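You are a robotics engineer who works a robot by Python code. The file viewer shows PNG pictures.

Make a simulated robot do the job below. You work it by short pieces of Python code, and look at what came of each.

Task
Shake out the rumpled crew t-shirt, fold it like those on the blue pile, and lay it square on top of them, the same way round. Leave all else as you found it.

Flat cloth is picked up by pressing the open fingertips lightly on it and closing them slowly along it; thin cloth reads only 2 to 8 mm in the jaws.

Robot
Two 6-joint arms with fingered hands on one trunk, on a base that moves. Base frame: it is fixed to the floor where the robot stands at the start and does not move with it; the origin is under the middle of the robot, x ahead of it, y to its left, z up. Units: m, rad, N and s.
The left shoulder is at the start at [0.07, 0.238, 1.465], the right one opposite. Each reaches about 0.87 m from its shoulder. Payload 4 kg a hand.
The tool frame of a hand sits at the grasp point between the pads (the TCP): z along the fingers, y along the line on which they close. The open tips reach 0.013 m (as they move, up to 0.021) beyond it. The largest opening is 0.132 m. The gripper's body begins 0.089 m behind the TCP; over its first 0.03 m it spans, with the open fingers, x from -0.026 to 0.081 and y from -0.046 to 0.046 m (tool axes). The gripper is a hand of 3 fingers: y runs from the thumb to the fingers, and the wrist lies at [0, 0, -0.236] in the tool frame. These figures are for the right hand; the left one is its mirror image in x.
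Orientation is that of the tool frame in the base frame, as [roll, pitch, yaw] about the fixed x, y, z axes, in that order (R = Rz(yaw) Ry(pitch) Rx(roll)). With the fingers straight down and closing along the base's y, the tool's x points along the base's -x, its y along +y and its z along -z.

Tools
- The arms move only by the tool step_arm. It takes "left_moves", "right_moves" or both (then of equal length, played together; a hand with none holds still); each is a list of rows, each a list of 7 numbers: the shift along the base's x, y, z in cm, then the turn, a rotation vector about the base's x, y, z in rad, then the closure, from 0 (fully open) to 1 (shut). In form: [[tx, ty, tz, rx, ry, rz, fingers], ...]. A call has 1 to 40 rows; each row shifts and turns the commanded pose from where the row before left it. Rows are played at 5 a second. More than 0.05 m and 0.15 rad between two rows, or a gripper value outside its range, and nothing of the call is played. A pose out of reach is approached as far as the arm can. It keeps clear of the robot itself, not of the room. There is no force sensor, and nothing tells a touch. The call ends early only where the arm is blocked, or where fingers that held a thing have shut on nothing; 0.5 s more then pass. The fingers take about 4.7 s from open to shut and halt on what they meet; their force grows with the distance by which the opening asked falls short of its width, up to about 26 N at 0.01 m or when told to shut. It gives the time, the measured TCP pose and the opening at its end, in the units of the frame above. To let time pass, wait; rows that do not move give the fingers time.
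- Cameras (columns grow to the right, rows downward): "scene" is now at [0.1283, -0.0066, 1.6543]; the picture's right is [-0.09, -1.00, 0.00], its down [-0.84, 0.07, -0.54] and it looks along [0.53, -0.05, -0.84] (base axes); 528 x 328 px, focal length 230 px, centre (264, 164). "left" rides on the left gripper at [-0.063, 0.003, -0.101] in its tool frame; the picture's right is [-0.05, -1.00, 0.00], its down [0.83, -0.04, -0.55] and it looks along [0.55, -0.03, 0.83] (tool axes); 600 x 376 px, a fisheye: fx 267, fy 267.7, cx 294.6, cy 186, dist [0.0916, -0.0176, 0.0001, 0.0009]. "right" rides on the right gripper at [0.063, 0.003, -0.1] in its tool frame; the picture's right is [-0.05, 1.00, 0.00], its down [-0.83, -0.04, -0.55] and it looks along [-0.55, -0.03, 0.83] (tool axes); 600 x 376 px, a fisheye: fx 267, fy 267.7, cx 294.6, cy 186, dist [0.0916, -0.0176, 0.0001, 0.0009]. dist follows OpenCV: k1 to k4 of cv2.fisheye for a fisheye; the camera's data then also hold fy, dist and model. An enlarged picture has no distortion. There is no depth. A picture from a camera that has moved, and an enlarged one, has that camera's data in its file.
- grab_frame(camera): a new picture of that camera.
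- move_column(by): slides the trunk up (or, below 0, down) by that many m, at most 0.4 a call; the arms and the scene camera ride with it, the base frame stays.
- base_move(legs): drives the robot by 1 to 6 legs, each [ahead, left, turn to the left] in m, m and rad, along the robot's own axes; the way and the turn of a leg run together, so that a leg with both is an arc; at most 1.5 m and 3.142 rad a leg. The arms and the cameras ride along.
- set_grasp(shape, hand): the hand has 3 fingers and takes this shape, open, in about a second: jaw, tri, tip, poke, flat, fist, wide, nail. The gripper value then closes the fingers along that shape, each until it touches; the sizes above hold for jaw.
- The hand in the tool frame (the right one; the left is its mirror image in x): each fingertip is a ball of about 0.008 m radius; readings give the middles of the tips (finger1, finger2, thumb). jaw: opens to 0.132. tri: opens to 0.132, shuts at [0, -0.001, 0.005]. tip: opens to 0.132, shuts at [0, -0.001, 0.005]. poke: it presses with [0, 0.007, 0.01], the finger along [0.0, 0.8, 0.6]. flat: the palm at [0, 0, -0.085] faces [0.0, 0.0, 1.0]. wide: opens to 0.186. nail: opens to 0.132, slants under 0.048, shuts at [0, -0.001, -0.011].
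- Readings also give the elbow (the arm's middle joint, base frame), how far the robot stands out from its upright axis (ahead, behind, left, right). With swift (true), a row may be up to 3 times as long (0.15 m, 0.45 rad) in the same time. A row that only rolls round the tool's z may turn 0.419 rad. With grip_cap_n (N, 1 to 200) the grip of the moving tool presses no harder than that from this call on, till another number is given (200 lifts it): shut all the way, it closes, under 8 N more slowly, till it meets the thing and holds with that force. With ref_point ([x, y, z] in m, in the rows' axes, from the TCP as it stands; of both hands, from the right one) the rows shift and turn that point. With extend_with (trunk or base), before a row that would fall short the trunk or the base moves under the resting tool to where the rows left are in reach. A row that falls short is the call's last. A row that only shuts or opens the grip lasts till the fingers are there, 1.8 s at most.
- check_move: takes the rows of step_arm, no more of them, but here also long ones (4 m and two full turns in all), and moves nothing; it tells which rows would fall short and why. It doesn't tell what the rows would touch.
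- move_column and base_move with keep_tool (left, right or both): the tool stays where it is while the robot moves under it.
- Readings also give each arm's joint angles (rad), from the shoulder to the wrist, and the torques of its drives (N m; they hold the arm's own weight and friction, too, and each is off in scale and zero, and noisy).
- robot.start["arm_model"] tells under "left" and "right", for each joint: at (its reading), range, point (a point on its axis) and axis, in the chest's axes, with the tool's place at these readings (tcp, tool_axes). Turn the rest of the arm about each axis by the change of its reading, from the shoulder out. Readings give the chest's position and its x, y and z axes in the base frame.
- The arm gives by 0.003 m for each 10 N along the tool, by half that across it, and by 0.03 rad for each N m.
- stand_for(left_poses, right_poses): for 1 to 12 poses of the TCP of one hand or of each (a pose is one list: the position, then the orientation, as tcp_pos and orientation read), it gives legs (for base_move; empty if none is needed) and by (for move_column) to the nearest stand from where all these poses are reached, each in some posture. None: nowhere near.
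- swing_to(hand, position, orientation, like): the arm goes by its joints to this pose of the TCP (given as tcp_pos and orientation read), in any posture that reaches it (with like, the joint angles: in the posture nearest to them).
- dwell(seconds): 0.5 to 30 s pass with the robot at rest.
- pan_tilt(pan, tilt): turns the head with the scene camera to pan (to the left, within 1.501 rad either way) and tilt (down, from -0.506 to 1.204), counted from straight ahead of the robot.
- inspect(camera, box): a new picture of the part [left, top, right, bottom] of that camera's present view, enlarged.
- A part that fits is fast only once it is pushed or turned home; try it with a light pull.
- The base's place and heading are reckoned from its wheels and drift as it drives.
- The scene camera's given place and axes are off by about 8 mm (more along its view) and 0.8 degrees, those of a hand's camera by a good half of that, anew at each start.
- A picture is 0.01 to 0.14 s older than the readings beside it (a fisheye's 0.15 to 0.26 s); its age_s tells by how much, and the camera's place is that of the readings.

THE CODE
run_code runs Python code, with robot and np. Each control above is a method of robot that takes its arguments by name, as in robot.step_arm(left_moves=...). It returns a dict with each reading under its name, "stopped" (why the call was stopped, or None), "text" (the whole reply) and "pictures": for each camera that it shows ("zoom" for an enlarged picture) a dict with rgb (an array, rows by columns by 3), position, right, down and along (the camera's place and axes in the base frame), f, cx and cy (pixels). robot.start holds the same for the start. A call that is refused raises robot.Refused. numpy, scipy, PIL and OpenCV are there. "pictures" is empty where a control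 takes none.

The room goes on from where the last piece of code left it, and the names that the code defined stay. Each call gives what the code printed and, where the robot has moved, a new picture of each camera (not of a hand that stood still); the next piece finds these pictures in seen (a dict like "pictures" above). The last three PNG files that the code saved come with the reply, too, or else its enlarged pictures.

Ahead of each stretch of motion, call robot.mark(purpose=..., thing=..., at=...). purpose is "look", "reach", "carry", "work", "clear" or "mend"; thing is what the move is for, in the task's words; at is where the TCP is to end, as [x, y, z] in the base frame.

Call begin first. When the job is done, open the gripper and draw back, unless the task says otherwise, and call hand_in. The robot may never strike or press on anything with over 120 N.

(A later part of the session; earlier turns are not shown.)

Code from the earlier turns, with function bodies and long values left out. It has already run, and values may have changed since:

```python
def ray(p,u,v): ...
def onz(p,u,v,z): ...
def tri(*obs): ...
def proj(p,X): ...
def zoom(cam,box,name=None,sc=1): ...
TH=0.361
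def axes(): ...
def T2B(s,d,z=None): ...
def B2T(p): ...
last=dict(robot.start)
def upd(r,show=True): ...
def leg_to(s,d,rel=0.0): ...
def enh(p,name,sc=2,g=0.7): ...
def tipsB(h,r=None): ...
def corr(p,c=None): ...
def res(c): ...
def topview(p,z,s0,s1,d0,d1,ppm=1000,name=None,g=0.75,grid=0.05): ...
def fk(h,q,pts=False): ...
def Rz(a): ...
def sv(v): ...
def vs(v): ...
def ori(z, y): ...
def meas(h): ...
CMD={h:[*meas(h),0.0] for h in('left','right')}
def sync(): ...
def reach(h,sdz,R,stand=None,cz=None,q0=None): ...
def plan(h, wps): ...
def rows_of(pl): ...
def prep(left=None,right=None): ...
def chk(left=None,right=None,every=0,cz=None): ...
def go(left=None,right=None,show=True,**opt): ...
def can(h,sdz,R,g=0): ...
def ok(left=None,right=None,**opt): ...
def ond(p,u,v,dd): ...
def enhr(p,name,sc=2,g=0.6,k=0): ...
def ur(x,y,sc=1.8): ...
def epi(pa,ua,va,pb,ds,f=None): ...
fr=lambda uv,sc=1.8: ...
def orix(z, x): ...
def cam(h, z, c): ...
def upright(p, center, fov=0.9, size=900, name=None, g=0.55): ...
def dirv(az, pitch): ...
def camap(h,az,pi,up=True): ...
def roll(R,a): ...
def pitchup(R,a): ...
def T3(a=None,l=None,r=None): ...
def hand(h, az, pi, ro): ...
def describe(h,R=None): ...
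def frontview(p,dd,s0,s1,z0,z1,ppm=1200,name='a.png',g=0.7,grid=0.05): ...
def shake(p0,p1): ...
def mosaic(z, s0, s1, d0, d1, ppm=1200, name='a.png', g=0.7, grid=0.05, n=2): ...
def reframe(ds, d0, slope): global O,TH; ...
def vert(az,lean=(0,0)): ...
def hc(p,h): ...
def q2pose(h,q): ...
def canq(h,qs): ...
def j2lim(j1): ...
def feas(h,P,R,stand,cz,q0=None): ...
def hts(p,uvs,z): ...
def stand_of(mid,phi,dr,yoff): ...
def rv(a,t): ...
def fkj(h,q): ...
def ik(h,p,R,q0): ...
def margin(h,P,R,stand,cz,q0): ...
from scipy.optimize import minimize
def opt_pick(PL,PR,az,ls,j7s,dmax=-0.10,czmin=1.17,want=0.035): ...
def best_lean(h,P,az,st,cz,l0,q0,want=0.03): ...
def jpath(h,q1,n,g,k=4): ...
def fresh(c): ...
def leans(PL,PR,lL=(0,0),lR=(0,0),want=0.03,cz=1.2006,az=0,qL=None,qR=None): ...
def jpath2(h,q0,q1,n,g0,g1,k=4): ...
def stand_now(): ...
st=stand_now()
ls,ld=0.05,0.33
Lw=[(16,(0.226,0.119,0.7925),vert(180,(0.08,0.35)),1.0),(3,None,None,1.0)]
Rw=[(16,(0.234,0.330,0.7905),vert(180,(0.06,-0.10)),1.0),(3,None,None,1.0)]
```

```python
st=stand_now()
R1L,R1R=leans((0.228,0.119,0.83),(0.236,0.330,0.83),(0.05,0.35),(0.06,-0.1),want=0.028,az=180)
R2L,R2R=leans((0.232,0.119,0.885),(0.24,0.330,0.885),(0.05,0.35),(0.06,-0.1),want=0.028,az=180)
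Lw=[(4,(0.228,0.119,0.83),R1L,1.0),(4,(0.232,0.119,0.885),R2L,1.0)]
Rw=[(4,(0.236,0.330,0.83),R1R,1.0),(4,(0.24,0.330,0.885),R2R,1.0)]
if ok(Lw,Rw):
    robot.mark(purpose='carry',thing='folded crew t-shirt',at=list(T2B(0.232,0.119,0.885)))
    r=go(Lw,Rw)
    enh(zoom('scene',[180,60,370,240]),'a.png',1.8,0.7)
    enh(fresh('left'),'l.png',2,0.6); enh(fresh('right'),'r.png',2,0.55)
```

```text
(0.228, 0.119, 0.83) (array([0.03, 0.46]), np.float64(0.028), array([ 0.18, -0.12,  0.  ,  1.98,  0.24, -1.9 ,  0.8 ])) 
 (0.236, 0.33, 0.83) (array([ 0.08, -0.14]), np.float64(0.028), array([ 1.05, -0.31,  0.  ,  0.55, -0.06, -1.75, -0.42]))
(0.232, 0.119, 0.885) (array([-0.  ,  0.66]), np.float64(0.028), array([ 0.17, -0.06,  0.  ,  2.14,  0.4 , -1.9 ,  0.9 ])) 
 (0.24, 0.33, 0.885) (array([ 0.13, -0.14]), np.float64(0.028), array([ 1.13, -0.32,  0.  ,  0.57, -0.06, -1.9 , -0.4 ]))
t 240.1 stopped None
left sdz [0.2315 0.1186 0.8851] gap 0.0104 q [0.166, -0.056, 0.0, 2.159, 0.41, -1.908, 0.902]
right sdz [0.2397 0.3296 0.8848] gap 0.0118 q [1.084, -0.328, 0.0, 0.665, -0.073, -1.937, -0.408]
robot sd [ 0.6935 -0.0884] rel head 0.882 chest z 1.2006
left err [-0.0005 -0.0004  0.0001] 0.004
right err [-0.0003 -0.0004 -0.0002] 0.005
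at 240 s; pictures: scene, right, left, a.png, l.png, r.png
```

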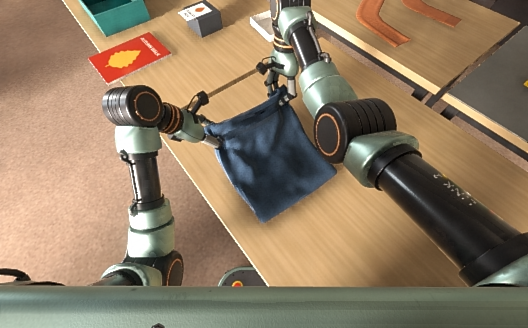

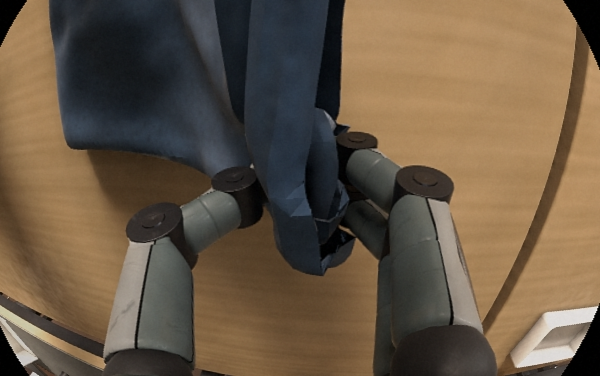

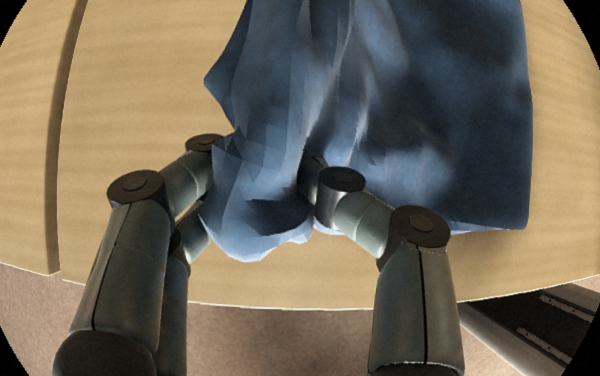

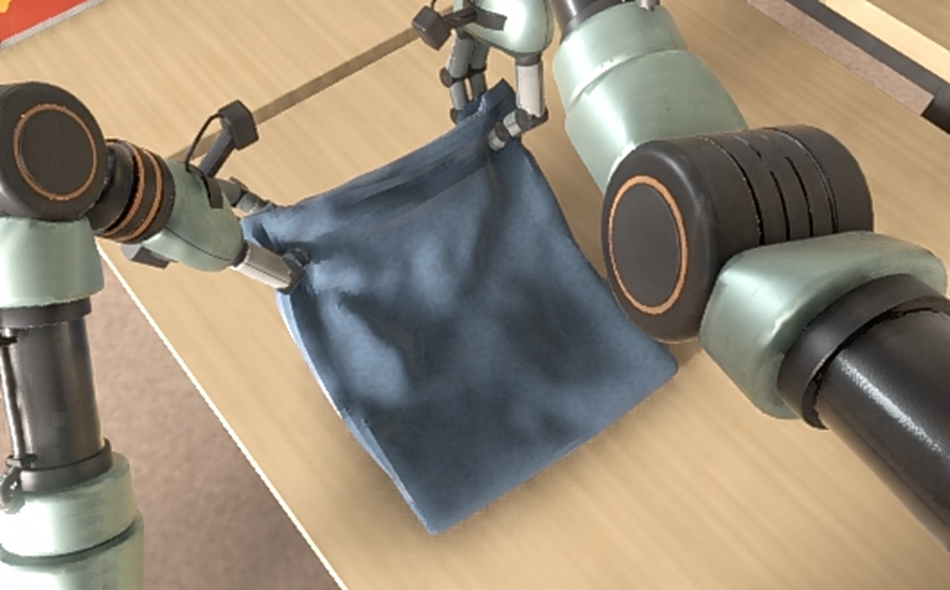

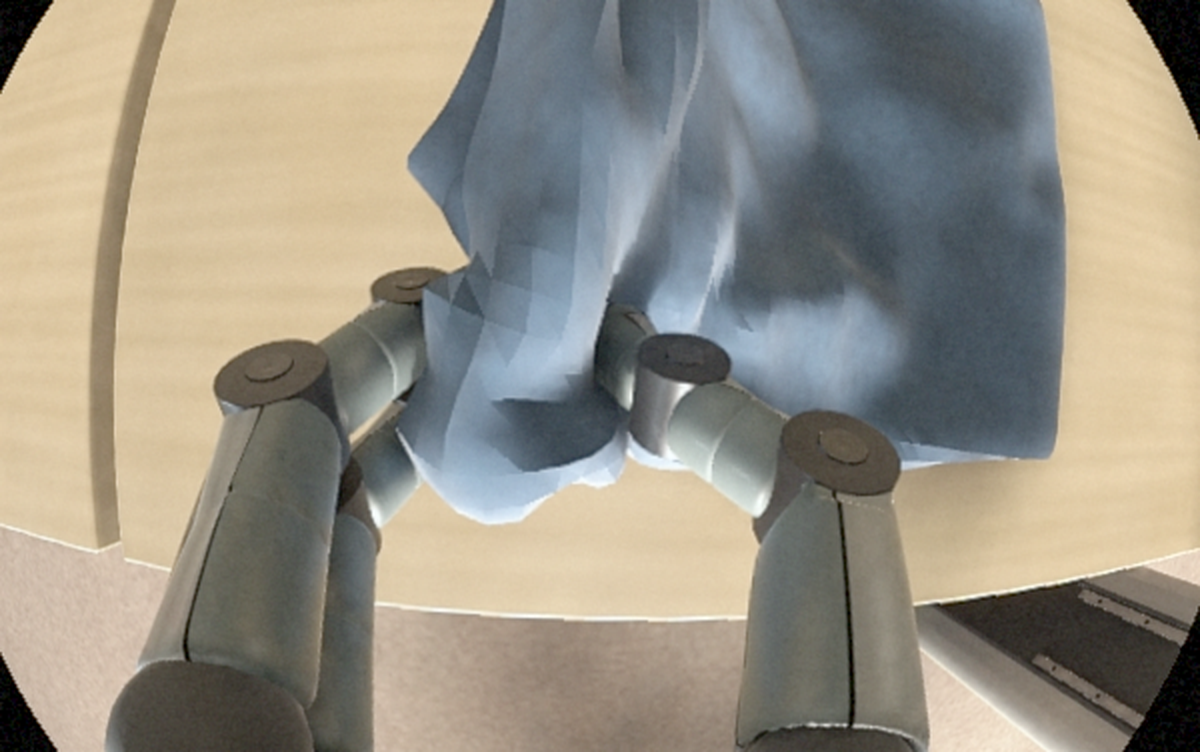

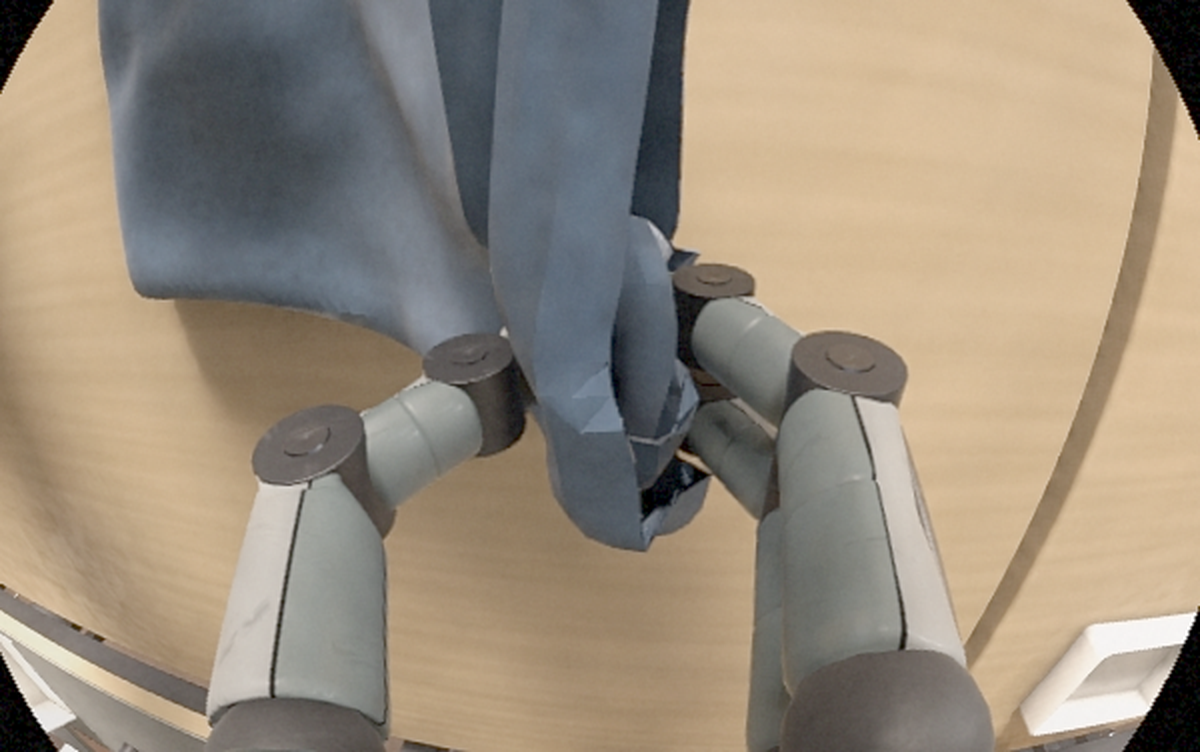

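```python
import time
t0=time.time()
def bl(h,P,stx,cz,l0,want=0.025):
    q0=[0.5,-0.1,0,1.6,0.2,-1.6,0.75] if h=='left' else [1.0,-0.3,0,0.7,0,-1.5,-0.4]
    return best_lean(h,P,180,stx,cz,l0,q0,want)
for stx,cz in(((1.46,-0.09,0.95),1.28),((1.46,-0.09,1.05),1.28),((1.40,-0.09,0.95),1.28),((1.46,-0.09,1.05),1.33)):
    print(stx,cz)
    for s_,z_,l0 in((0.82,1.12,(0,0)),(1.115,0.855,(-0.3,0))):
        a=bl('left',(s_,0.06,z_),stx,cz,l0); b=bl('right',(s_,0.271,z_),stx,cz,l0)
        print('  ',s_,z_,'L',a[0],a[1],a[2],'\n             R',b[0],b[1],b[2])
print(time.time()-t0)
```

```text
(1.46, -0.09, 0.95) 1.28
   0.82 1.12 L [-0.13  0.73] 0.024 [ 0.73  0.39  0.    1.74  0.87 -1.91  1.  ] 
             R [-0.62 -0.28] 0.024 [ 1.36 -0.34  0.    0.51  0.32 -1.43 -0.2 ]
   1.115 0.855 L [0.24 0.74] 0.025 [-0.25 -0.13  0.    2.16  0.52 -1.7   0.64] 
             R [-0.46 -0.33] 0.025 [ 0.17 -0.13  0.    1.78  0.36 -1.76 -0.44]
(1.46, -0.09, 1.05) 1.28
   0.82 1.12 L [-0.68  0.32] 0.024 [ 0.7  -0.24  0.    1.86 -0.31 -1.91  0.5 ] 
             R [-0.38 -0.  ] 0.025 [ 1.4  -0.34  0.    0.51  0.02 -1.57 -0.2 ]
   1.115 0.855 L [0.26 1.15] 0.025 [-0.29 -0.13  0.    2.08  0.71 -1.54  0.47] 
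             R [-0.36 -0.14] 0.025 [ 0.1  -0.13  0.    1.92  0.16 -1.78 -0.45]
(1.4, -0.09, 0.95) 1.28
   0.82 1.12 L [-0.06  0.82] 0.025 [ 0.62  0.41  0.    1.95  1.   -1.91  1.15] 
             R [-0.29 -0.24] 0.025 [ 1.4  -0.34  0.    0.51  0.25 -1.72 -0.2 ]
   1.115 0.855 L [0.42 1.1 ] 0.025 [-0.44 -0.13  0.    2.2   0.73 -1.55  0.5 ] 
             R [-0.41 -0.18] 0.025 [-0.   -0.13  0.    2.02  0.25 -1.8  -0.52]
(1.46, -0.09, 1.05) 1.33
   0.82 1.12 L [-0.53  0.2 ] 0.024 [ 0.68 -0.23  0.    1.75 -0.33 -1.91  0.48] 
             R [-0.37 -0.01] 0.025 [ 1.32 -0.34  0.    0.51 -0.   -1.5  -0.21]
   1.115 0.855 L [0.23 1.09] 0.025 [-0.3  -0.13  0.    1.95  0.69 -1.42  0.38] 
             R [-0.35 -0.12] 0.025 [ 0.05 -0.13  0.    1.81  0.14 -1.63 -0.48]
10.832100629806519
at 240 s; pictures: none, as the robot has not moved
```

```python
def legclear(stx):
    s,d,ph=stx; f=np.array([-np.sin(ph),np.cos(ph)]); l=np.array([-np.cos(ph),-np.sin(ph)]); m=9
    for P in((1.78,0.03),(1.78,0.07),(1.82,0.03)):
        v=np.array(P)-[s,d]; x,y=v@f,v@l
        m=min(m,np.hypot(max(0,-0.24-x,x-0.22),max(0,abs(y)-0.24)))
    return m
t0=time.time(); res=[]
for s_r in(1.46,1.50,1.54):
  for d_r in(-0.09,-0.14):
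    for ph in(0.8,0.88,0.96,1.04):
        stx=(s_r,d_r,ph); lc=legclear(stx)
        if lc<0.025: continue
        a=bl('left',(1.115,0.06,0.855),stx,1.31,(-0.1,0)); b=bl('right',(1.115,0.271,0.855),stx,1.31,(-0.2,0))
        print(stx,round(lc,3),'L',a[0],a[1],'R',b[0],b[1],b[2][[0,3]])
print(time.time()-t0)
```

```text
(1.46, -0.09, 0.8) 0.069 L [0.24 0.29] 0.025 R [-0.16 -0.71] 0.025 [0.55 1.06]
(1.46, -0.09, 0.88) 0.056 L [0.31 0.41] 0.025 R [-0.33 -0.53] 0.025 [0.33 1.44]
(1.46, -0.09, 0.96) 0.042 L [0.37 0.6 ] 0.025 R [-0.29 -0.34] 0.025 [0.23 1.63]
(1.46, -0.09, 1.04) 0.025 L [0.4  0.88] 0.025 R [-0.27 -0.18] 0.025 [0.14 1.78]
(1.46, -0.14, 0.8) 0.105 L [0.39 0.37] 0.025 R [-0.17 -0.42] 0.025 [0.54 1.15]
(1.46, -0.14, 0.88) 0.095 L [0.49 0.55] 0.025 R [-0.29 -0.27] 0.025 [0.35 1.47]
(1.46, -0.14, 0.96) 0.083 L [0.58 0.85] 0.024 R [-0.24 -0.12] 0.025 [0.27 1.62]
(1.46, -0.14, 1.04) 0.069 L [0.68 1.39] 0.024 R [-0.2  0. ] 0.035 [0.2  1.73]
(1.5, -0.09, 0.8) 0.041 L [0.11 0.21] 0.025 R [ 0.07 -0.56] 0.025 [0.88 0.51]
(1.5, -0.09, 0.88) 0.031 L [0.21 0.3 ] 0.025 R [-0.14 -0.54] 0.025 [0.57 1.08]
(1.5, -0.14, 0.8) 0.077 L [0.25 0.28] 0.025 R [-0.11 -0.39] 0.025 [0.72 0.86]
(1.5, -0.14, 0.88) 0.069 L [0.35 0.42] 0.025 R [-0.16 -0.29] 0.025 [0.55 1.17]
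(1.5, -0.14, 0.96) 0.06 L [0.44 0.63] 0.025 R [-0.19 -0.17] 0.025 [0.42 1.39]
(1.5, -0.14, 1.04) 0.048 L [0.51 1.  ] 0.024 R [-0.21 -0.03] 0.025 [0.31 1.57]
(1.54, -0.14, 0.8) 0.049 L [0.13 0.19] 0.025 R [-0.08 -0.3 ] 0.025 [0.9  0.54]
(1.54, -0.14, 0.88) 0.044 L [0.23 0.3 ] 0.025 R [-0.13 -0.26] 0.025 [0.7  0.91]
(1.54, -0.14, 0.96) 0.037 L [0.33 0.47] 0.025 R [-0.17 -0.15] 0.025 [0.55 1.19]
(1.54, -0.14, 1.04) 0.028 L [0.61 0.48] 0.024 R [-0.19 -0.05] 0.025 [0.44 1.38]
15.63182282447815
at 240 s; pictures: none, as the robot has not moved
```

```python
def pin(th,ps):  # pitch toward -s, splay toward +d (deg); fingers on the -s/top side
    t,p=np.radians(th),np.radians(ps)
    return ori([-np.cos(p)*np.sin(t),np.sin(p),-np.cos(p)*np.cos(t)],[-np.cos(t),0,np.sin(t)])
PS0={'left':19,'right':-6}
def bp(h,P,stx,cz,th0,wth=1.0,want=0.025,q0=None):
    if q0 is None: q0=[0.4,-0.1,0,1.8,0.2,-1.5,0.75] if h=='left' else [0.8,-0.3,0,1.0,0,-1.4,-0.4]
    def cost(x):
        m,q=margin(h,P,pin(*np.degrees(x)),stx,cz,q0)
        return wth*(x[0]-np.radians(th0))**2+(x[1]-np.radians(PS0[h]))**2+3000*max(0,want-m)**2
    sg=1 if h=='left' else -1
    r=min((minimize(cost,x0,method='Nelder-Mead',options=dict(maxfev=120,initial_simplex=np.array(x0)+np.array([[0,0],[.15,0],[0,.15*sg]]))) for x0 in([np.radians(th0),0.4*sg],[0.7,0.7*sg])),key=lambda r:r.fun)
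    m,q=margin(h,P,pin(*np.degrees(r.x)),stx,cz,q0); return np.degrees(r.x).round(0),round(m,3),q.round(2)
t0=time.time()
for stx in((1.47,-0.09,0.93),(1.50,-0.09,0.87),(1.52,-0.09,0.75),(1.52,-0.115,0.9),(1.54,-0.14,0.85),(1.54,-0.14,0.98)):
  for cz in(1.28,):
    print(stx,cz,round(legclear(stx),3))
    for s_,z_,th,w in((0.82,1.10,10,0.3),(1.115,0.862,40,2)):
        a=bp('left',(s_,0.06,z_),stx,cz,th,w); b=bp('right',(s_,0.271,z_),stx,cz,th,w)
        print('  ',s_,z_,'L',a[0],a[1],a[2][[0,3,5]],' R',b[0],b[1],b[2][[0,3,5]])
print(time.time()-t0)
```

```text
(1.47, -0.09, 0.93) 1.28 0.042
   0.82 1.1 L [23. 28.] 0.025 [ 0.64  1.9  -1.91]  R [ 38. -16.] 0.025 [ 1.3   0.51 -1.31]
   1.115 0.862 L [34. 60.] 0.025 [-0.69  2.18 -0.75]  R [ 41. -12.] 0.025 [ 0.    1.9  -1.45]
(1.5, -0.09, 0.87) 1.28 0.032
   0.82 1.1 L [19. 25.] 0.025 [ 0.7   1.77 -1.91]  R [ 69. -23.] 0.022 [ 1.14  0.5  -0.93]
   1.115 0.862 L [34. 51.] 0.025 [-0.67  2.25 -0.75]  R [ 45. -22.] 0.025 [ 0.18  1.62 -1.48]
(1.52, -0.09, 0.75) 1.28 0.032
   0.82 1.1 L [14. 22.] 0.025 [ 0.68  1.7  -1.91]  R [80. -7.] -0.278 [ 1.19  0.21 -0.43]
   1.115 0.862 L [34. 40.] 0.025 [-0.69  2.34 -0.8 ]  R [ 41. -39.] 0.025 [ 0.53  1.04 -1.61]
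(1.52, -0.115, 0.9) 1.28 0.035
   0.82 1.1 L [18. 23.] 0.025 [ 0.82  1.59 -1.91]  R [ 64. -13.] 0.024 [ 1.17  0.51 -0.84]
   1.115 0.862 L [34. 54.] 0.025 [-0.54  2.16 -0.79]  R [ 42. -16.] 0.025 [ 0.22  1.62 -1.44]
(1.54, -0.14, 0.85) 1.28 0.046
   0.82 1.1 L [14. 21.] 0.025 [ 0.91  1.41 -1.91]  R [80. -0.] -0.045 [ 1.22  0.21 -0.33]
   1.115 0.862 L [33. 51.] 0.025 [-0.46  2.14 -0.81]  R [ 42. -17.] 0.025 [ 0.36  1.41 -1.42]
(1.54, -0.14, 0.98) 1.28 0.035
   0.82 1.1 L [10. 19.] 0.033 [ 1.08  1.12 -1.88]  R [54.  1.] 0.025 [ 1.23  0.52 -0.85]
   1.115 0.862 L [34. 62.] 0.025 [-0.37  1.97 -0.84]  R [40. -6.] 0.06 [ 0.2   1.68 -1.36]
14.56650447845459
at 240 s; pictures: none, as the robot has not moved
```

```python
STP=(1.50,-0.095,0.895); CZ=1.285; print(legclear(STP))
out={}
for s_,z_,th,w in((0.835,1.125,20,0.3),(0.835,1.09,20,0.3),(0.90,1.04,25,0.5),(0.97,0.98,30,1),(1.05,0.91,35,1.5),(1.115,0.862,40,2)):
    a=bp('left',(s_,0.06,z_),STP,CZ,th,w,want=0.03); b=bp('right',(s_,0.271,z_),STP,CZ,th,w,want=0.03); out[(s_,z_)]=(a,b)
    print(s_,z_,'L',a[0],a[1],a[2],'\n           R',b[0],b[1],b[2])
```

```text
0.032671403735800686
0.835 1.125 L [32. 25.] 0.03 [ 0.64  0.28  0.    1.96  0.33 -1.89  0.68] 
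           R [ 51. -20.] 0.029 [ 1.25 -0.33  0.    0.55  0.6  -1.17 -0.62]
0.835 1.09 L [27. 22.] 0.03 [ 0.61  0.27  0.    1.89  0.32 -1.89  0.69] 
           R [ 52. -20.] 0.029 [ 1.19 -0.33  0.    0.54  0.61 -1.11 -0.67]
0.9 1.04 L [28. 21.] 0.03 [ 0.39  0.08  0.    2.1   0.08 -1.89  0.63] 
           R [ 30. -20.] 0.03 [ 1.19 -0.33  0.    0.55  0.4  -1.43 -0.47]
0.97 0.98 L [27. 23.] 0.03 [ 0.11 -0.12  0.    2.25 -0.07 -1.75  0.52] 
           R [ 25. -24.] 0.03 [ 0.9  -0.29  0.    0.93  0.38 -1.66 -0.48]
1.05 0.91 L [28. 39.] 0.03 [-0.35 -0.12  0.    2.32  0.22 -1.24  0.43] 
           R [ 35. -27.] 0.03 [ 0.49 -0.18  0.    1.36  0.58 -1.64 -0.66]
1.115 0.862 L [34. 53.] 0.03 [-0.63 -0.12  0.    2.2   0.67 -0.75 -0.05] 
           R [ 44. -18.] 0.03 [ 0.14 -0.12  0.    1.68  0.6  -1.45 -0.77]
at 240 s; pictures: none, as the robot has not moved
```

```python
HL=reach('left',(0.835,0.06,1.125),pin(36,26),stand=STP,cz=CZ,q0=out[(0.835,1.125)][0][2])[0]
HR=reach('right',(0.835,0.271,1.125),pin(51,-20),stand=STP,cz=CZ,q0=out[(0.835,1.125)][1][2])[0]
print(HL.round(2),HR.round(2))
Lw=jpath('left',HL,14,1.0,7); Rw=jpath('right',HR,14,1.0,7)
for a,b in zip(Lw,Rw): print(np.round(a[1],3),np.round(b[1],3),np.linalg.norm(np.array(a[1])-b[1]).round(3))
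chk(Lw,Rw,every=2)
```

```text
[ 0.59  0.28  0.    2.01  0.3  -1.82  0.66] [ 1.25 -0.33  0.    0.54  0.59 -1.17 -0.62]
[0.201 0.117 0.899] [0.205 0.322 0.893] 0.206
[0.17  0.113 0.916] [0.171 0.314 0.906] 0.201
[0.139 0.108 0.935] [0.137 0.305 0.924] 0.197
[0.109 0.102 0.957] [0.106 0.297 0.947] 0.195
[0.079 0.094 0.982] [0.076 0.29  0.974] 0.197
[0.051 0.084 1.009] [0.049 0.286 1.005] 0.202
[0.024 0.072 1.039] [0.026 0.283 1.038] 0.211
left 14 max step 2.1 0.047
   0 [0.232 0.119 0.885] [ 0.17 -0.06  0.    2.15  0.4  -1.9   0.9 ] 0.0
   2 [0.201  0.1167 0.8991] [ 0.23 -0.01  0.    2.13  0.39 -1.89  0.86] 0.0
   4 [0.1699 0.1132 0.9159] [ 0.29  0.04  0.    2.11  0.38 -1.88  0.83] 0.0
   6 [0.139  0.1084 0.9353] [ 0.35  0.09  0.    2.09  0.36 -1.87  0.79] 0.0
   8 [0.1086 0.102  0.9575] [ 0.41  0.14  0.    2.07  0.35 -1.86  0.76] 0.0
   10 [0.079  0.0939 0.9822] [ 0.47  0.19  0.    2.05  0.33 -1.84  0.73] 0.0
   12 [0.0506 0.084  1.0093] [ 0.53  0.24  0.    2.03  0.32 -1.83  0.69] 0.0
   14 [0.0236 0.0721 1.0388] [ 0.59  0.29  0.    2.01  0.3  -1.82  0.66] 0.0
  worst 0.0 max dq 0.03
right 14 max step 2.06 0.079
   0 [0.24  0.33  0.885] [ 1.11 -0.33  0.    0.62 -0.07 -1.92 -0.41] 0.0
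   2 [0.2052 0.3223 0.8931] [ 1.12 -0.33  0.    0.62  0.03 -1.81 -0.44] 0.0
   4 [0.1707 0.3138 0.9063] [ 1.14 -0.33  0.    0.61  0.12 -1.7  -0.47] 0.0
   6 [0.1373 0.3051 0.9244] [ 1.17 -0.33  0.    0.59  0.22 -1.6  -0.5 ] 0.0
   8 [0.1055 0.2971 0.9472] [ 1.19 -0.33  0.    0.58  0.31 -1.49 -0.53] 0.0
   10 [0.0761 0.2904 0.9743] [ 1.21 -0.33  0.    0.57  0.41 -1.38 -0.56] 0.0
   12 [0.0494 0.2855 1.0049] [ 1.23 -0.33  0.    0.55  0.5  -1.27 -0.59] 0.0
   14 [0.0259 0.2831 1.0385] [ 1.25 -0.33  0.    0.54  0.59 -1.17 -0.62] 0.0
  worst 0.0 max dq 0.05
every row is in reach
left fingertips at the last pose, as now bent (base frame): [[0.587, 0.074, 1.047], [0.565, 0.074, 1.038], [0.582, 0.053, 1.03]]
right fingertips at the last pose, as now bent (base frame): [[0.764, 0.128, 1.048], [0.783, 0.142, 1.043], [0.779, 0.123, 1.032]]
at 240 s; pictures: scene
```

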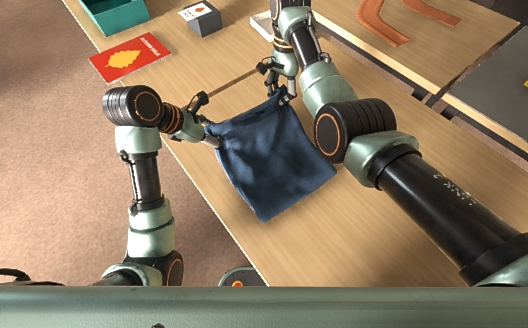

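```python
robot.mark(purpose='carry',thing='folded crew t-shirt',at=list(T2B(0.025,0.072,1.125)))
r=robot.move_column(by=0.085); upd(r); sync()
Lw=jpath('left',HL,14,1.0,7); Rw=jpath('right',HR,14,1.0,7)
for i,(a,b) in enumerate(zip(Lw,Rw)):
    e=(0.212-(b[1][1]-a[1][1]))/2; zm=(a[1][2]+b[1][2])/2
    Lw[i]=(a[0],(a[1][0],a[1][1]-e,zm),a[2],1.0); Rw[i]=(b[0],(b[1][0],b[1][1]+e,zm),b[2],1.0)
if ok(Lw,Rw):
    r=go(Lw,Rw)
    enh(zoom('scene',[140,0,380,200]),'a.png',1.8,0.7)
    enh(fresh('left'),'l.png',2,0.6); enh(fresh('right'),'r.png',2,0.55)
```

```text
t 242.0 stopped None
left sdz [0.2314 0.1196 0.9689] gap 0.0104 q [0.162, -0.059, 0.0, 2.157, 0.407, -1.904, 0.899]
right sdz [0.2397 0.3303 0.9691] gap 0.0118 q [1.082, -0.328, 0.0, 0.667, -0.073, -1.939, -0.41]
robot sd [ 0.6935 -0.0884] rel head 0.882 chest z 1.286
t 246.2 stopped None
left sdz [0.0239 0.0714 1.125 ] gap 0.0096 q [0.578, 0.293, 0.0, 2.035, 0.309, -1.827, 0.668]
right sdz [0.0257 0.2833 1.1243] gap 0.0115 q [1.223, -0.335, 0.0, 0.602, 0.576, -1.197, -0.6]
robot sd [ 0.6935 -0.0884] rel head 0.882 chest z 1.286
left err [ 0.0009 -0.0006  0.0013] 0.007
right err [ 0.0004 -0.0007  0.0006] 0.004
at 247 s; pictures: scene, right, left, a.png, l.png, r.png
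```

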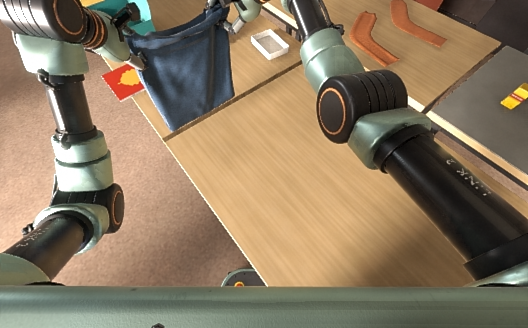

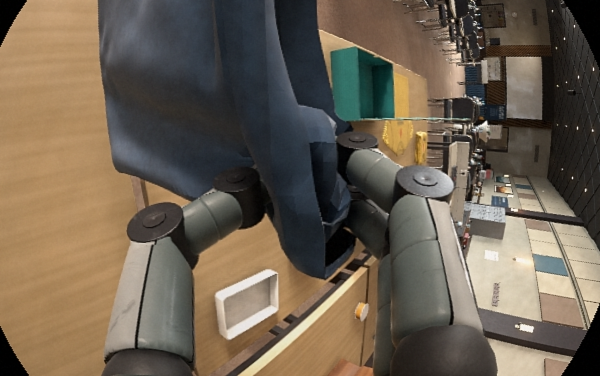

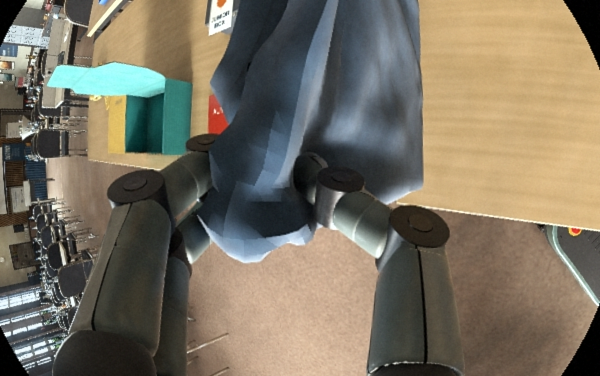

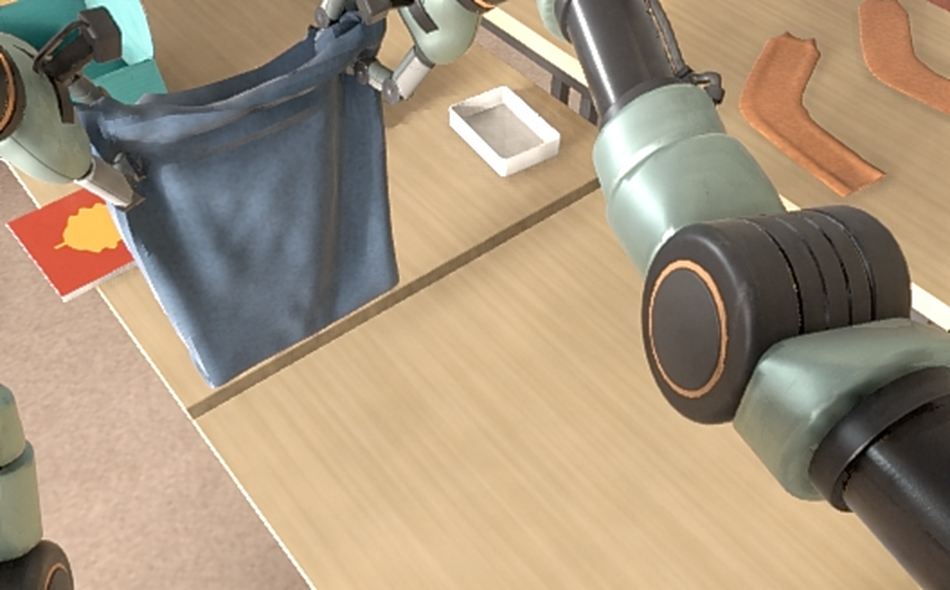

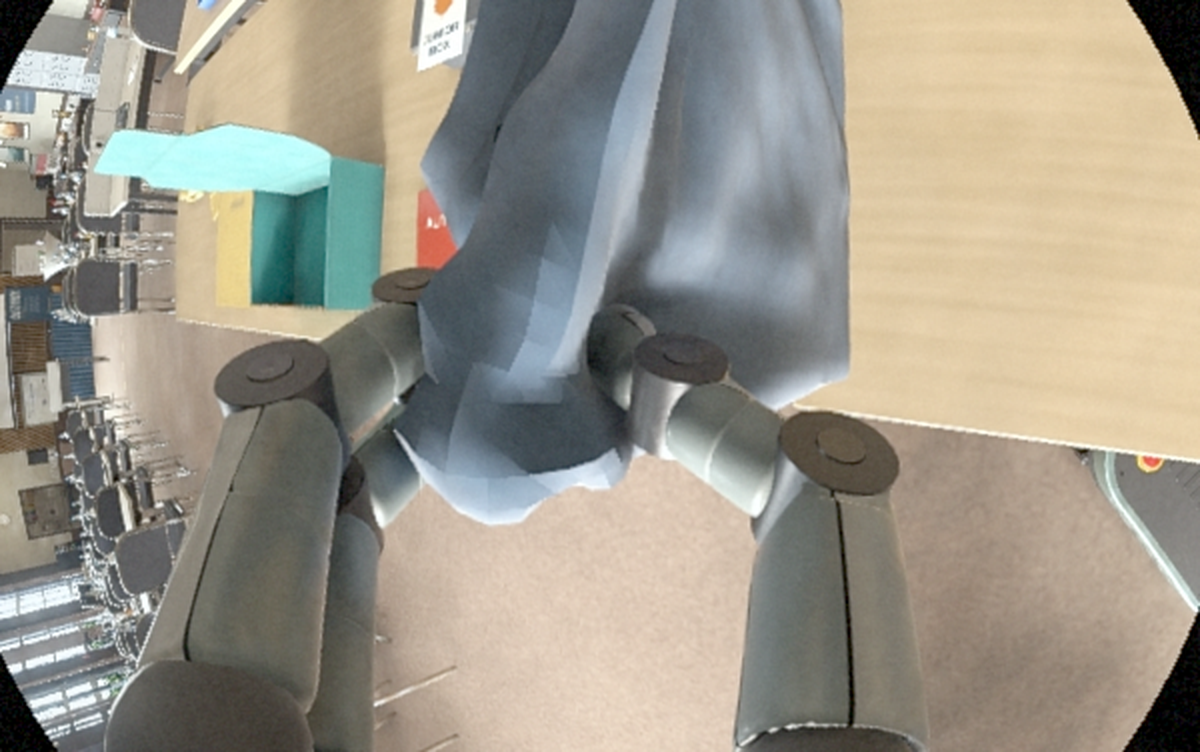

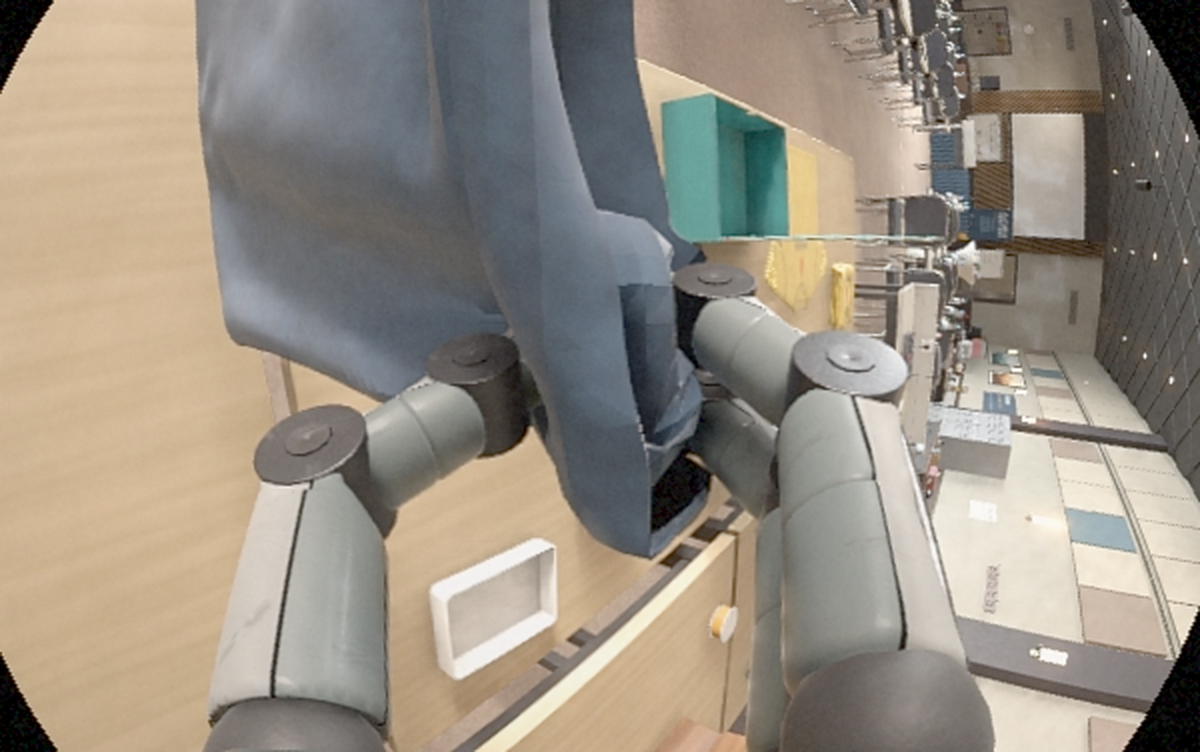

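```python
ps=corr(zoom('scene',[140,0,380,200])); pl=hc(fresh('left'),'left'); pr=hc(fresh('right'),'right')
X,e=tri((ps,215/1.8,386/1.8),(pl,848/2,378/2)); print('near',B2T(X),e)
X,e=tri((ps,398/1.8,283/1.8),(pr,230/2,338/2)); print('far',B2T(X),e)
print({k:B2T(np.array(last[k])) for k in last if 'elbow' in k}, last['stands out'], stand_now())
```

```text
near [0.056  0.0423 0.8795] [0.0025, 0.0025]
far [0.0348 0.2961 0.8559] [0.0022, 0.0022]
{'left_elbow': array([ 0.2771, -0.1801,  1.046 ]), 'right_elbow': array([0.491 , 0.2425, 1.212 ])} [0.78, 0.27, 0.39, 0.31] (np.float64(0.6849896571861992), np.float64(-0.08960244958815827), 0.884096535161786)
at 249 s; pictures: 601_zoom.png
```

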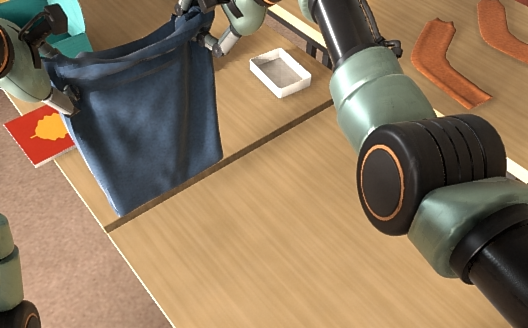

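```python
robot.mark(purpose='carry',thing='folded crew t-shirt to the blue pile',at=list(T2B(0.72,0.065,1.125)))
r=robot.base_move(legs=[leg_to(1.39,-0.097,0.893)]); upd(r); sync(); print(stand_now())
mosaic(0.829,0.6,1.5,-0.1,0.5,1300,'a.png',n=3)
```

```text
t 253.0 stopped None
left sdz [0.7197 0.0668 1.1252] gap 0.0092 q [0.579, 0.291, 0.0, 2.033, 0.307, -1.829, 0.668]
right sdz [0.7215 0.2784 1.1246] gap 0.0115 q [1.225, -0.335, 0.0, 0.6, 0.578, -1.197, -0.6]
robot sd [ 1.3829 -0.0927] rel head 0.883 chest z 1.2861
(np.float64(1.3804156838911898), np.float64(-0.09519542565724527), 0.882703737872464)
at 254 s; pictures: scene, right, left, a.png
```

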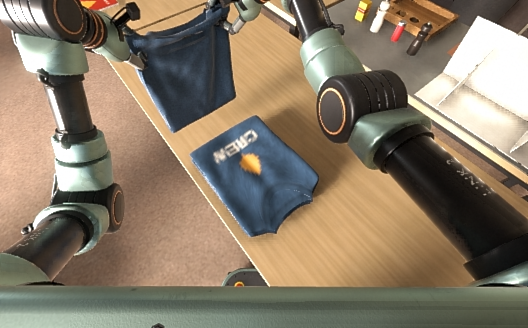

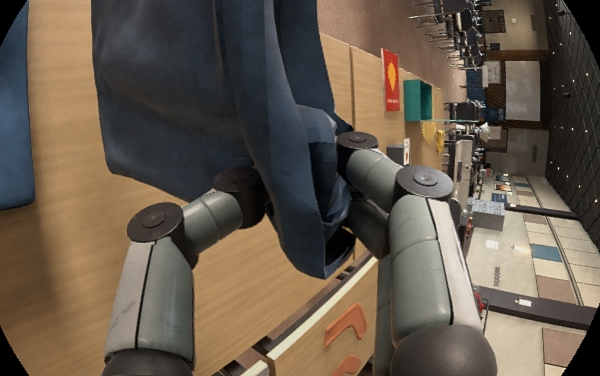

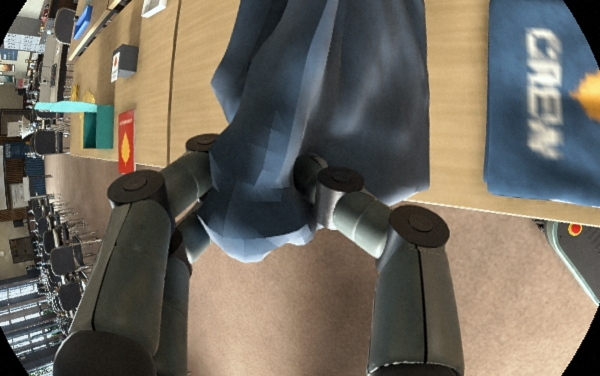

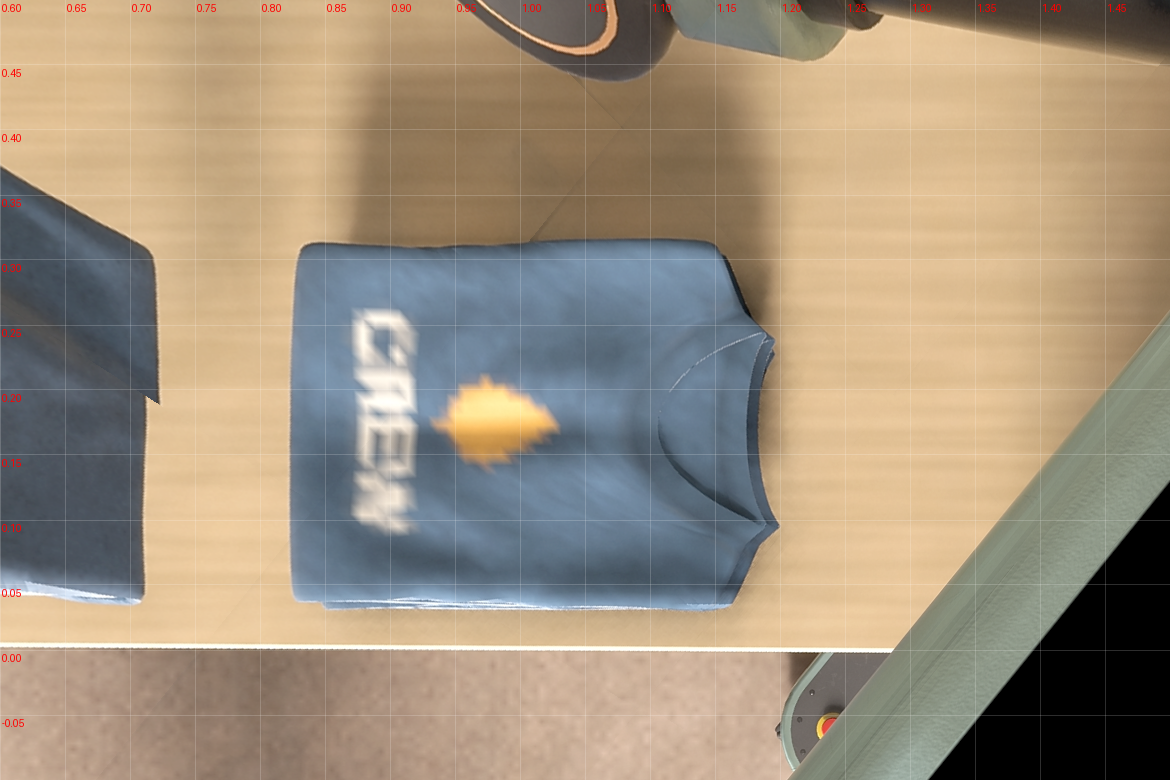

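```python
print(legclear((1.48,-0.097,0.895)))
robot.mark(purpose='carry',thing='folded crew t-shirt to the blue pile',at=list(T2B(0.81,0.065,1.125)))
r=robot.base_move(legs=[leg_to(1.474,-0.0935,0.893)]); upd(r); sync(); print(stand_now())
time.sleep(2.0)
mosaic(0.829,0.6,1.5,-0.1,0.5,1300,'a.png',n=3)
enh(zoom('scene',[100,0,340,240]),'b.png',1.8,0.7)
```

```text
0.046742198225963316
t 255.9 stopped None
left sdz [0.8094 0.0586 1.1249] gap 0.0092 q [0.579, 0.291, 0.0, 2.032, 0.307, -1.829, 0.667]
right sdz [0.8094 0.2701 1.1244] gap 0.0115 q [1.227, -0.335, 0.0, 0.597, 0.578, -1.196, -0.602]
robot sd [ 1.4789 -0.1001] rel head 0.891 chest z 1.2861
(np.float64(1.4719192376412542), np.float64(-0.09734941059430313), 0.8921959688353971)
at 259 s; pictures: scene, right, left, a.png, b.png
```

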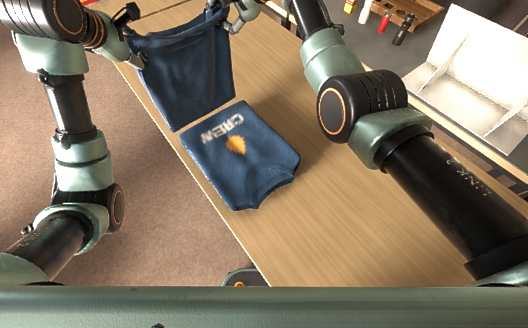

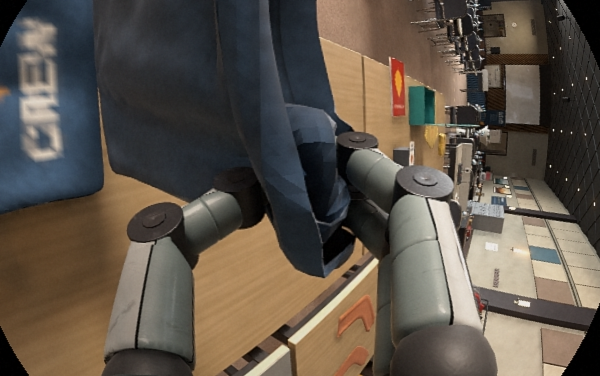

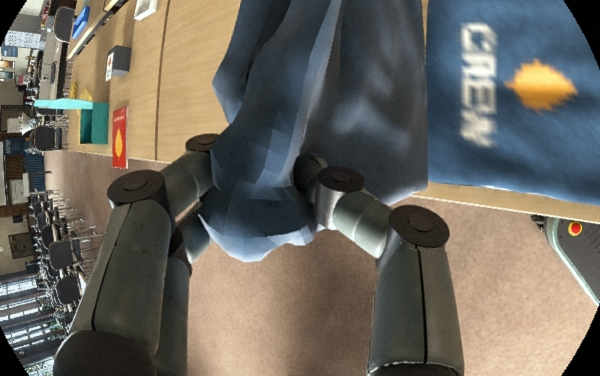

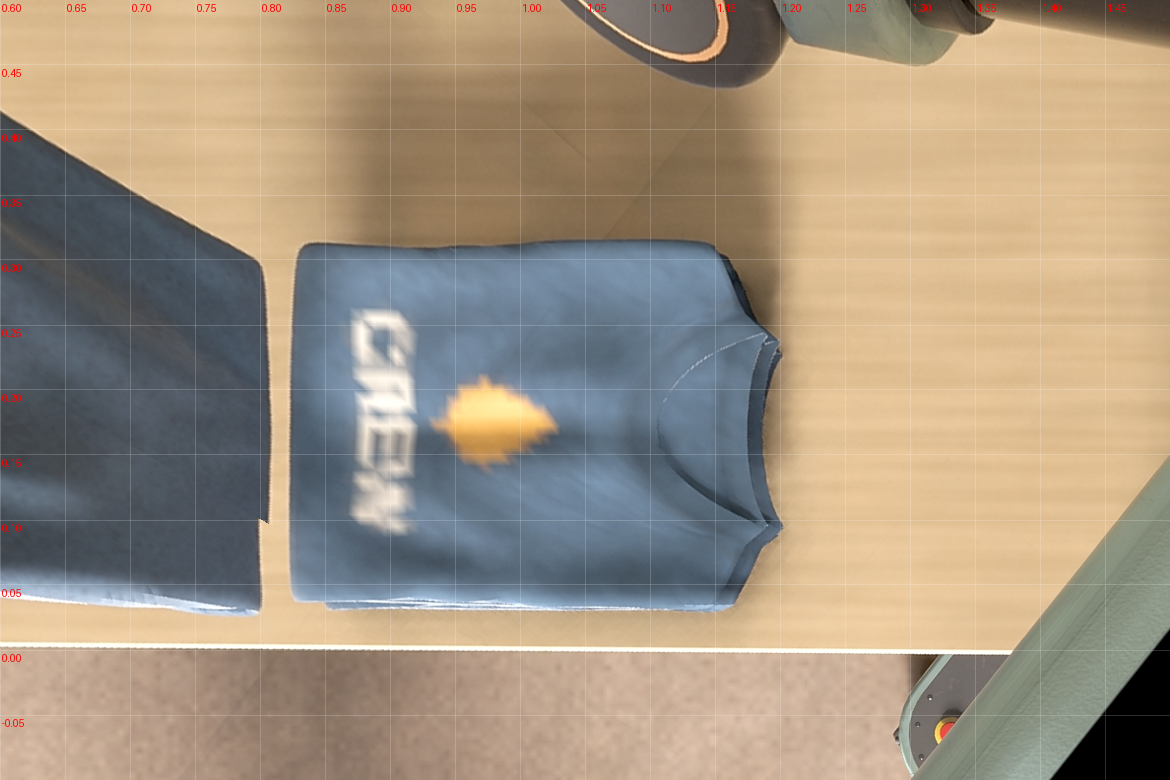

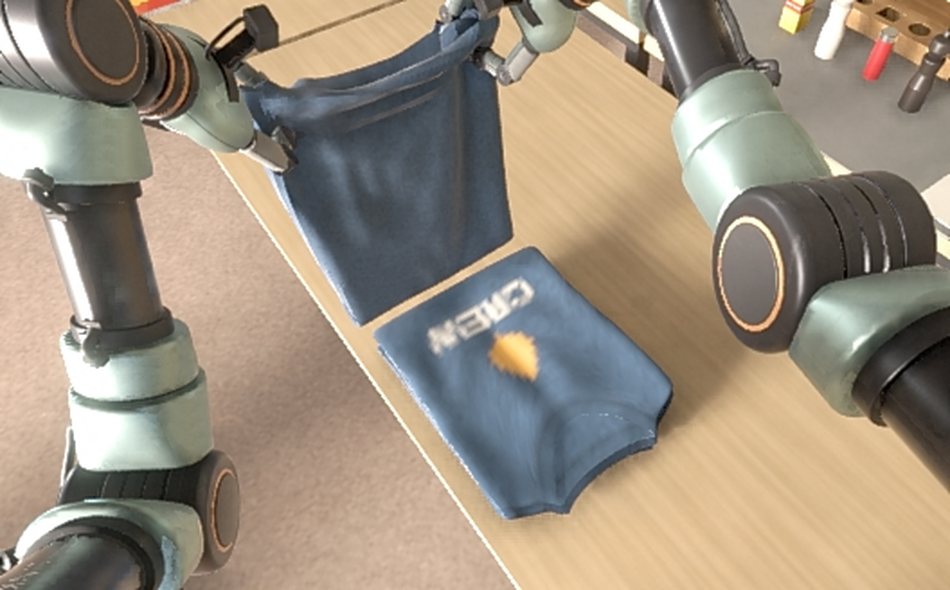

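```python
st=stand_now(); CZ=1.2861
pts=[(0.809,1.088,0.076,3),(0.845,1.070,0.077,2),(0.895,1.043,0.077,2),(0.955,0.995,0.075,3),(1.015,0.94,0.073,3),(1.06,0.895,0.072,3),(1.09,0.865,0.071,3)]
thL=[34,33,32,32,33,35,38]; thR=[50,46,42,40,40,40,42]
SW=[]
for (s_,z_,d_,n),tl,tr in zip(pts,thL,thR):
    a=bp('left',(s_,d_,z_),st,CZ,tl,4,want=0.03); b=bp('right',(s_,d_+0.212,z_),st,CZ,tr,4,want=0.03); SW.append((a[0],b[0]))
    print(s_,z_,'L',a[0],a[1],a[2],'\n           R',b[0],b[1],b[2])
```

```text
0.809 1.088 L [34. 19.] 0.045 [ 0.58  0.1   0.    1.92  0.03 -1.84  0.56] 
           R [ 50. -15.] 0.03 [ 1.2  -0.33  0.    0.55  0.51 -1.11 -0.61]
0.845 1.07 L [33. 19.] 0.038 [ 0.49  0.02  0.    2.02 -0.06 -1.86  0.54] 
           R [ 45. -17.] 0.03 [ 1.07 -0.31  0.    0.77  0.47 -1.3  -0.57]
0.895 1.043 L [32. 19.] 0.03 [ 0.35 -0.14  0.    2.15 -0.19 -1.85  0.47] 
           R [ 42. -19.] 0.03 [ 0.9  -0.29  0.    1.04  0.45 -1.48 -0.55]
0.955 0.995 L [30. 31.] 0.03 [ 0.04 -0.12  0.    2.31  0.04 -1.63  0.51] 
           R [ 40. -23.] 0.03 [ 0.7  -0.24  0.    1.25  0.52 -1.6  -0.59]
1.015 0.94 L [30. 42.] 0.03 [-0.3  -0.12  0.    2.35  0.26 -1.25  0.41] 
           R [ 40. -23.] 0.03 [ 0.48 -0.17  0.    1.45  0.58 -1.61 -0.65]
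1.06 0.895 L [32. 51.] 0.03 [-0.52 -0.12  0.    2.27  0.5  -0.92  0.17] 
           R [ 41. -20.] 0.03 [ 0.29 -0.13  0.    1.6   0.58 -1.54 -0.71]
1.09 0.865 L [35. 57.] 0.03 [-0.62 -0.12  0.    2.16  0.78 -0.72 -0.16] 
           R [ 43. -15.] 0.03 [ 0.13 -0.12  0.    1.71  0.55 -1.43 -0.75]
at 259 s; pictures: none, as the robot has not moved
```

```python
aL=[(33,21),(32,21),(30,22),(28,31),(27,40),(27,47)]; aR=[(50,-16),(45,-18),(42,-20),(40,-23),(40,-23),(41,-21)]
dzl=[-0.008,-0.008,-0.007,-0.005,-0.002,0]
Lw=[(n,(s_,d_,z_+dz),pin(*a),1.0) for (s_,z_,d_,n),a,dz in zip(pts,aL,dzl)]
Rw=[(n,(s_,d_+0.212,z_),pin(*a),1.0) for (s_,z_,d_,n),a in zip(pts,aR)]
Lw[0]=(4,)+Lw[0][1:]; Rw[0]=(4,)+Rw[0][1:]; Lw[1]=(3,)+Lw[1][1:]; Rw[1]=(3,)+Rw[1][1:]; Lw[2]=(3,)+Lw[2][1:]; Rw[2]=(3,)+Rw[2][1:]
for i in(3,4,5): Lw[i]=(4,)+Lw[i][1:]; Rw[i]=(4,)+Rw[i][1:]
chk(Lw,Rw,every=3)
if ok(Lw,Rw):
    robot.mark(purpose='carry',thing='folded crew t-shirt onto the blue pile',at=list(T2B(1.06,0.072,0.895)))
    r=go(Lw,Rw)
    print({k:B2T(np.array(last[k])) for k in last if 'elbow' in k})
    mosaic(0.84,0.7,1.35,-0.05,0.42,1800,'a.png',n=3)
    enh(fresh('left'),'l.png',2,0.6); enh(fresh('right'),'r.png',2,0.55)
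```

```text
left 22 max step 2.06 0.04
   0 [0.8094 0.0586 1.1249] [ 0.58  0.29  0.    2.02  0.3  -1.82  0.66] 0.0
   3 [0.809  0.0742 1.0887] [ 0.57  0.16  0.    1.94  0.14 -1.81  0.6 ] 0.0
   6 [0.8295 0.0769 1.0681] [ 0.51  0.1   0.    1.98  0.06 -1.83  0.59] 0.0
   9 [0.8781 0.077  1.0455] [ 0.39 -0.02  0.    2.11 -0.03 -1.85  0.56] 0.0
   12 [0.9254 0.0762 1.0142] [ 0.2  -0.08  0.    2.23  0.   -1.77  0.55] 0.0
   15 [0.9704 0.0745 0.9772] [-0.02 -0.11  0.    2.32  0.1  -1.59  0.53] 0.0
   18 [1.015 0.073 0.938] [-0.26 -0.14  0.    2.35  0.22 -1.34  0.45] 0.0
   21 [1.0501 0.0722 0.9049] [-0.43 -0.17  0.    2.32  0.34 -1.13  0.32] 0.0
   22 [1.06  0.072 0.895] [-0.47 -0.17  0.    2.3   0.39 -1.06  0.28] 0.0
  worst 0.0 max dq 0.08
right 22 max step 2.12 0.031
   0 [0.8094 0.2701 1.1244] [ 1.25 -0.33  0.    0.55  0.59 -1.17 -0.62] 0.0
   3 [0.809  0.2862 1.0957] [ 1.22 -0.32  0.    0.52  0.55 -1.11 -0.63] 0.0
   6 [0.8295 0.2889 1.0763] [ 1.14 -0.31  0.    0.65  0.5  -1.22 -0.59] 0.0
   9 [0.8781 0.289  1.0529] [ 0.96 -0.29  0.    0.95  0.47 -1.43 -0.56] 0.0
   12 [0.9254 0.2883 1.0203] [ 0.8  -0.26  0.    1.16  0.49 -1.55 -0.57] 0.0
   15 [0.9704 0.2865 0.9815] [ 0.65 -0.22  0.    1.31  0.53 -1.6  -0.6 ] 0.0
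   18 [1.015 0.285 0.94 ] [ 0.48 -0.17  0.    1.45  0.57 -1.61 -0.65] 0.0
   21 [1.0501 0.2842 0.9053] [ 0.35 -0.14  0.    1.56  0.59 -1.57 -0.69] 0.0
   22 [1.06  0.284 0.895] [ 0.31 -0.12  0.    1.58  0.6  -1.55 -0.71] 0.0
  worst 0.0 max dq 0.12
left hand would fall short: row 21, 22 (row 21: the arm would meet the robot's body; short by 0.015 m and 0.035 rad; the last pose is in reach with the trunk moved by 0.05 m; with extend_with the robot looks for a place from which the rows are in reach)
left fingertips at the last pose, as now bent (base frame): [[0.92, -0.908, 0.906], [0.903, -0.906, 0.889], [0.917, -0.929, 0.889]]
right fingertips at the last pose, as now bent (base frame): [[1.098, -0.849, 0.903], [1.117, -0.836, 0.897], [1.114, -0.857, 0.891]]
left hand would fall short: row 21, 22 (row 21: the arm would meet the robot's body; short by 0.015 m and 0.035 rad; the last pose is in reach with the trunk moved by 0.05 m; with extend_with the robot looks for a place from which the rows are in reach)
left fingertips at the last pose, as now bent (base frame): [[0.92, -0.908, 0.906], [0.903, -0.906, 0.889], [0.917, -0.929, 0.889]]
right fingertips at the last pose, as now bent (base frame): [[1.098, -0.849, 0.903], [1.117, -0.836, 0.897], [1.114, -0.857, 0.891]]
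at 259 s; pictures: scene
```

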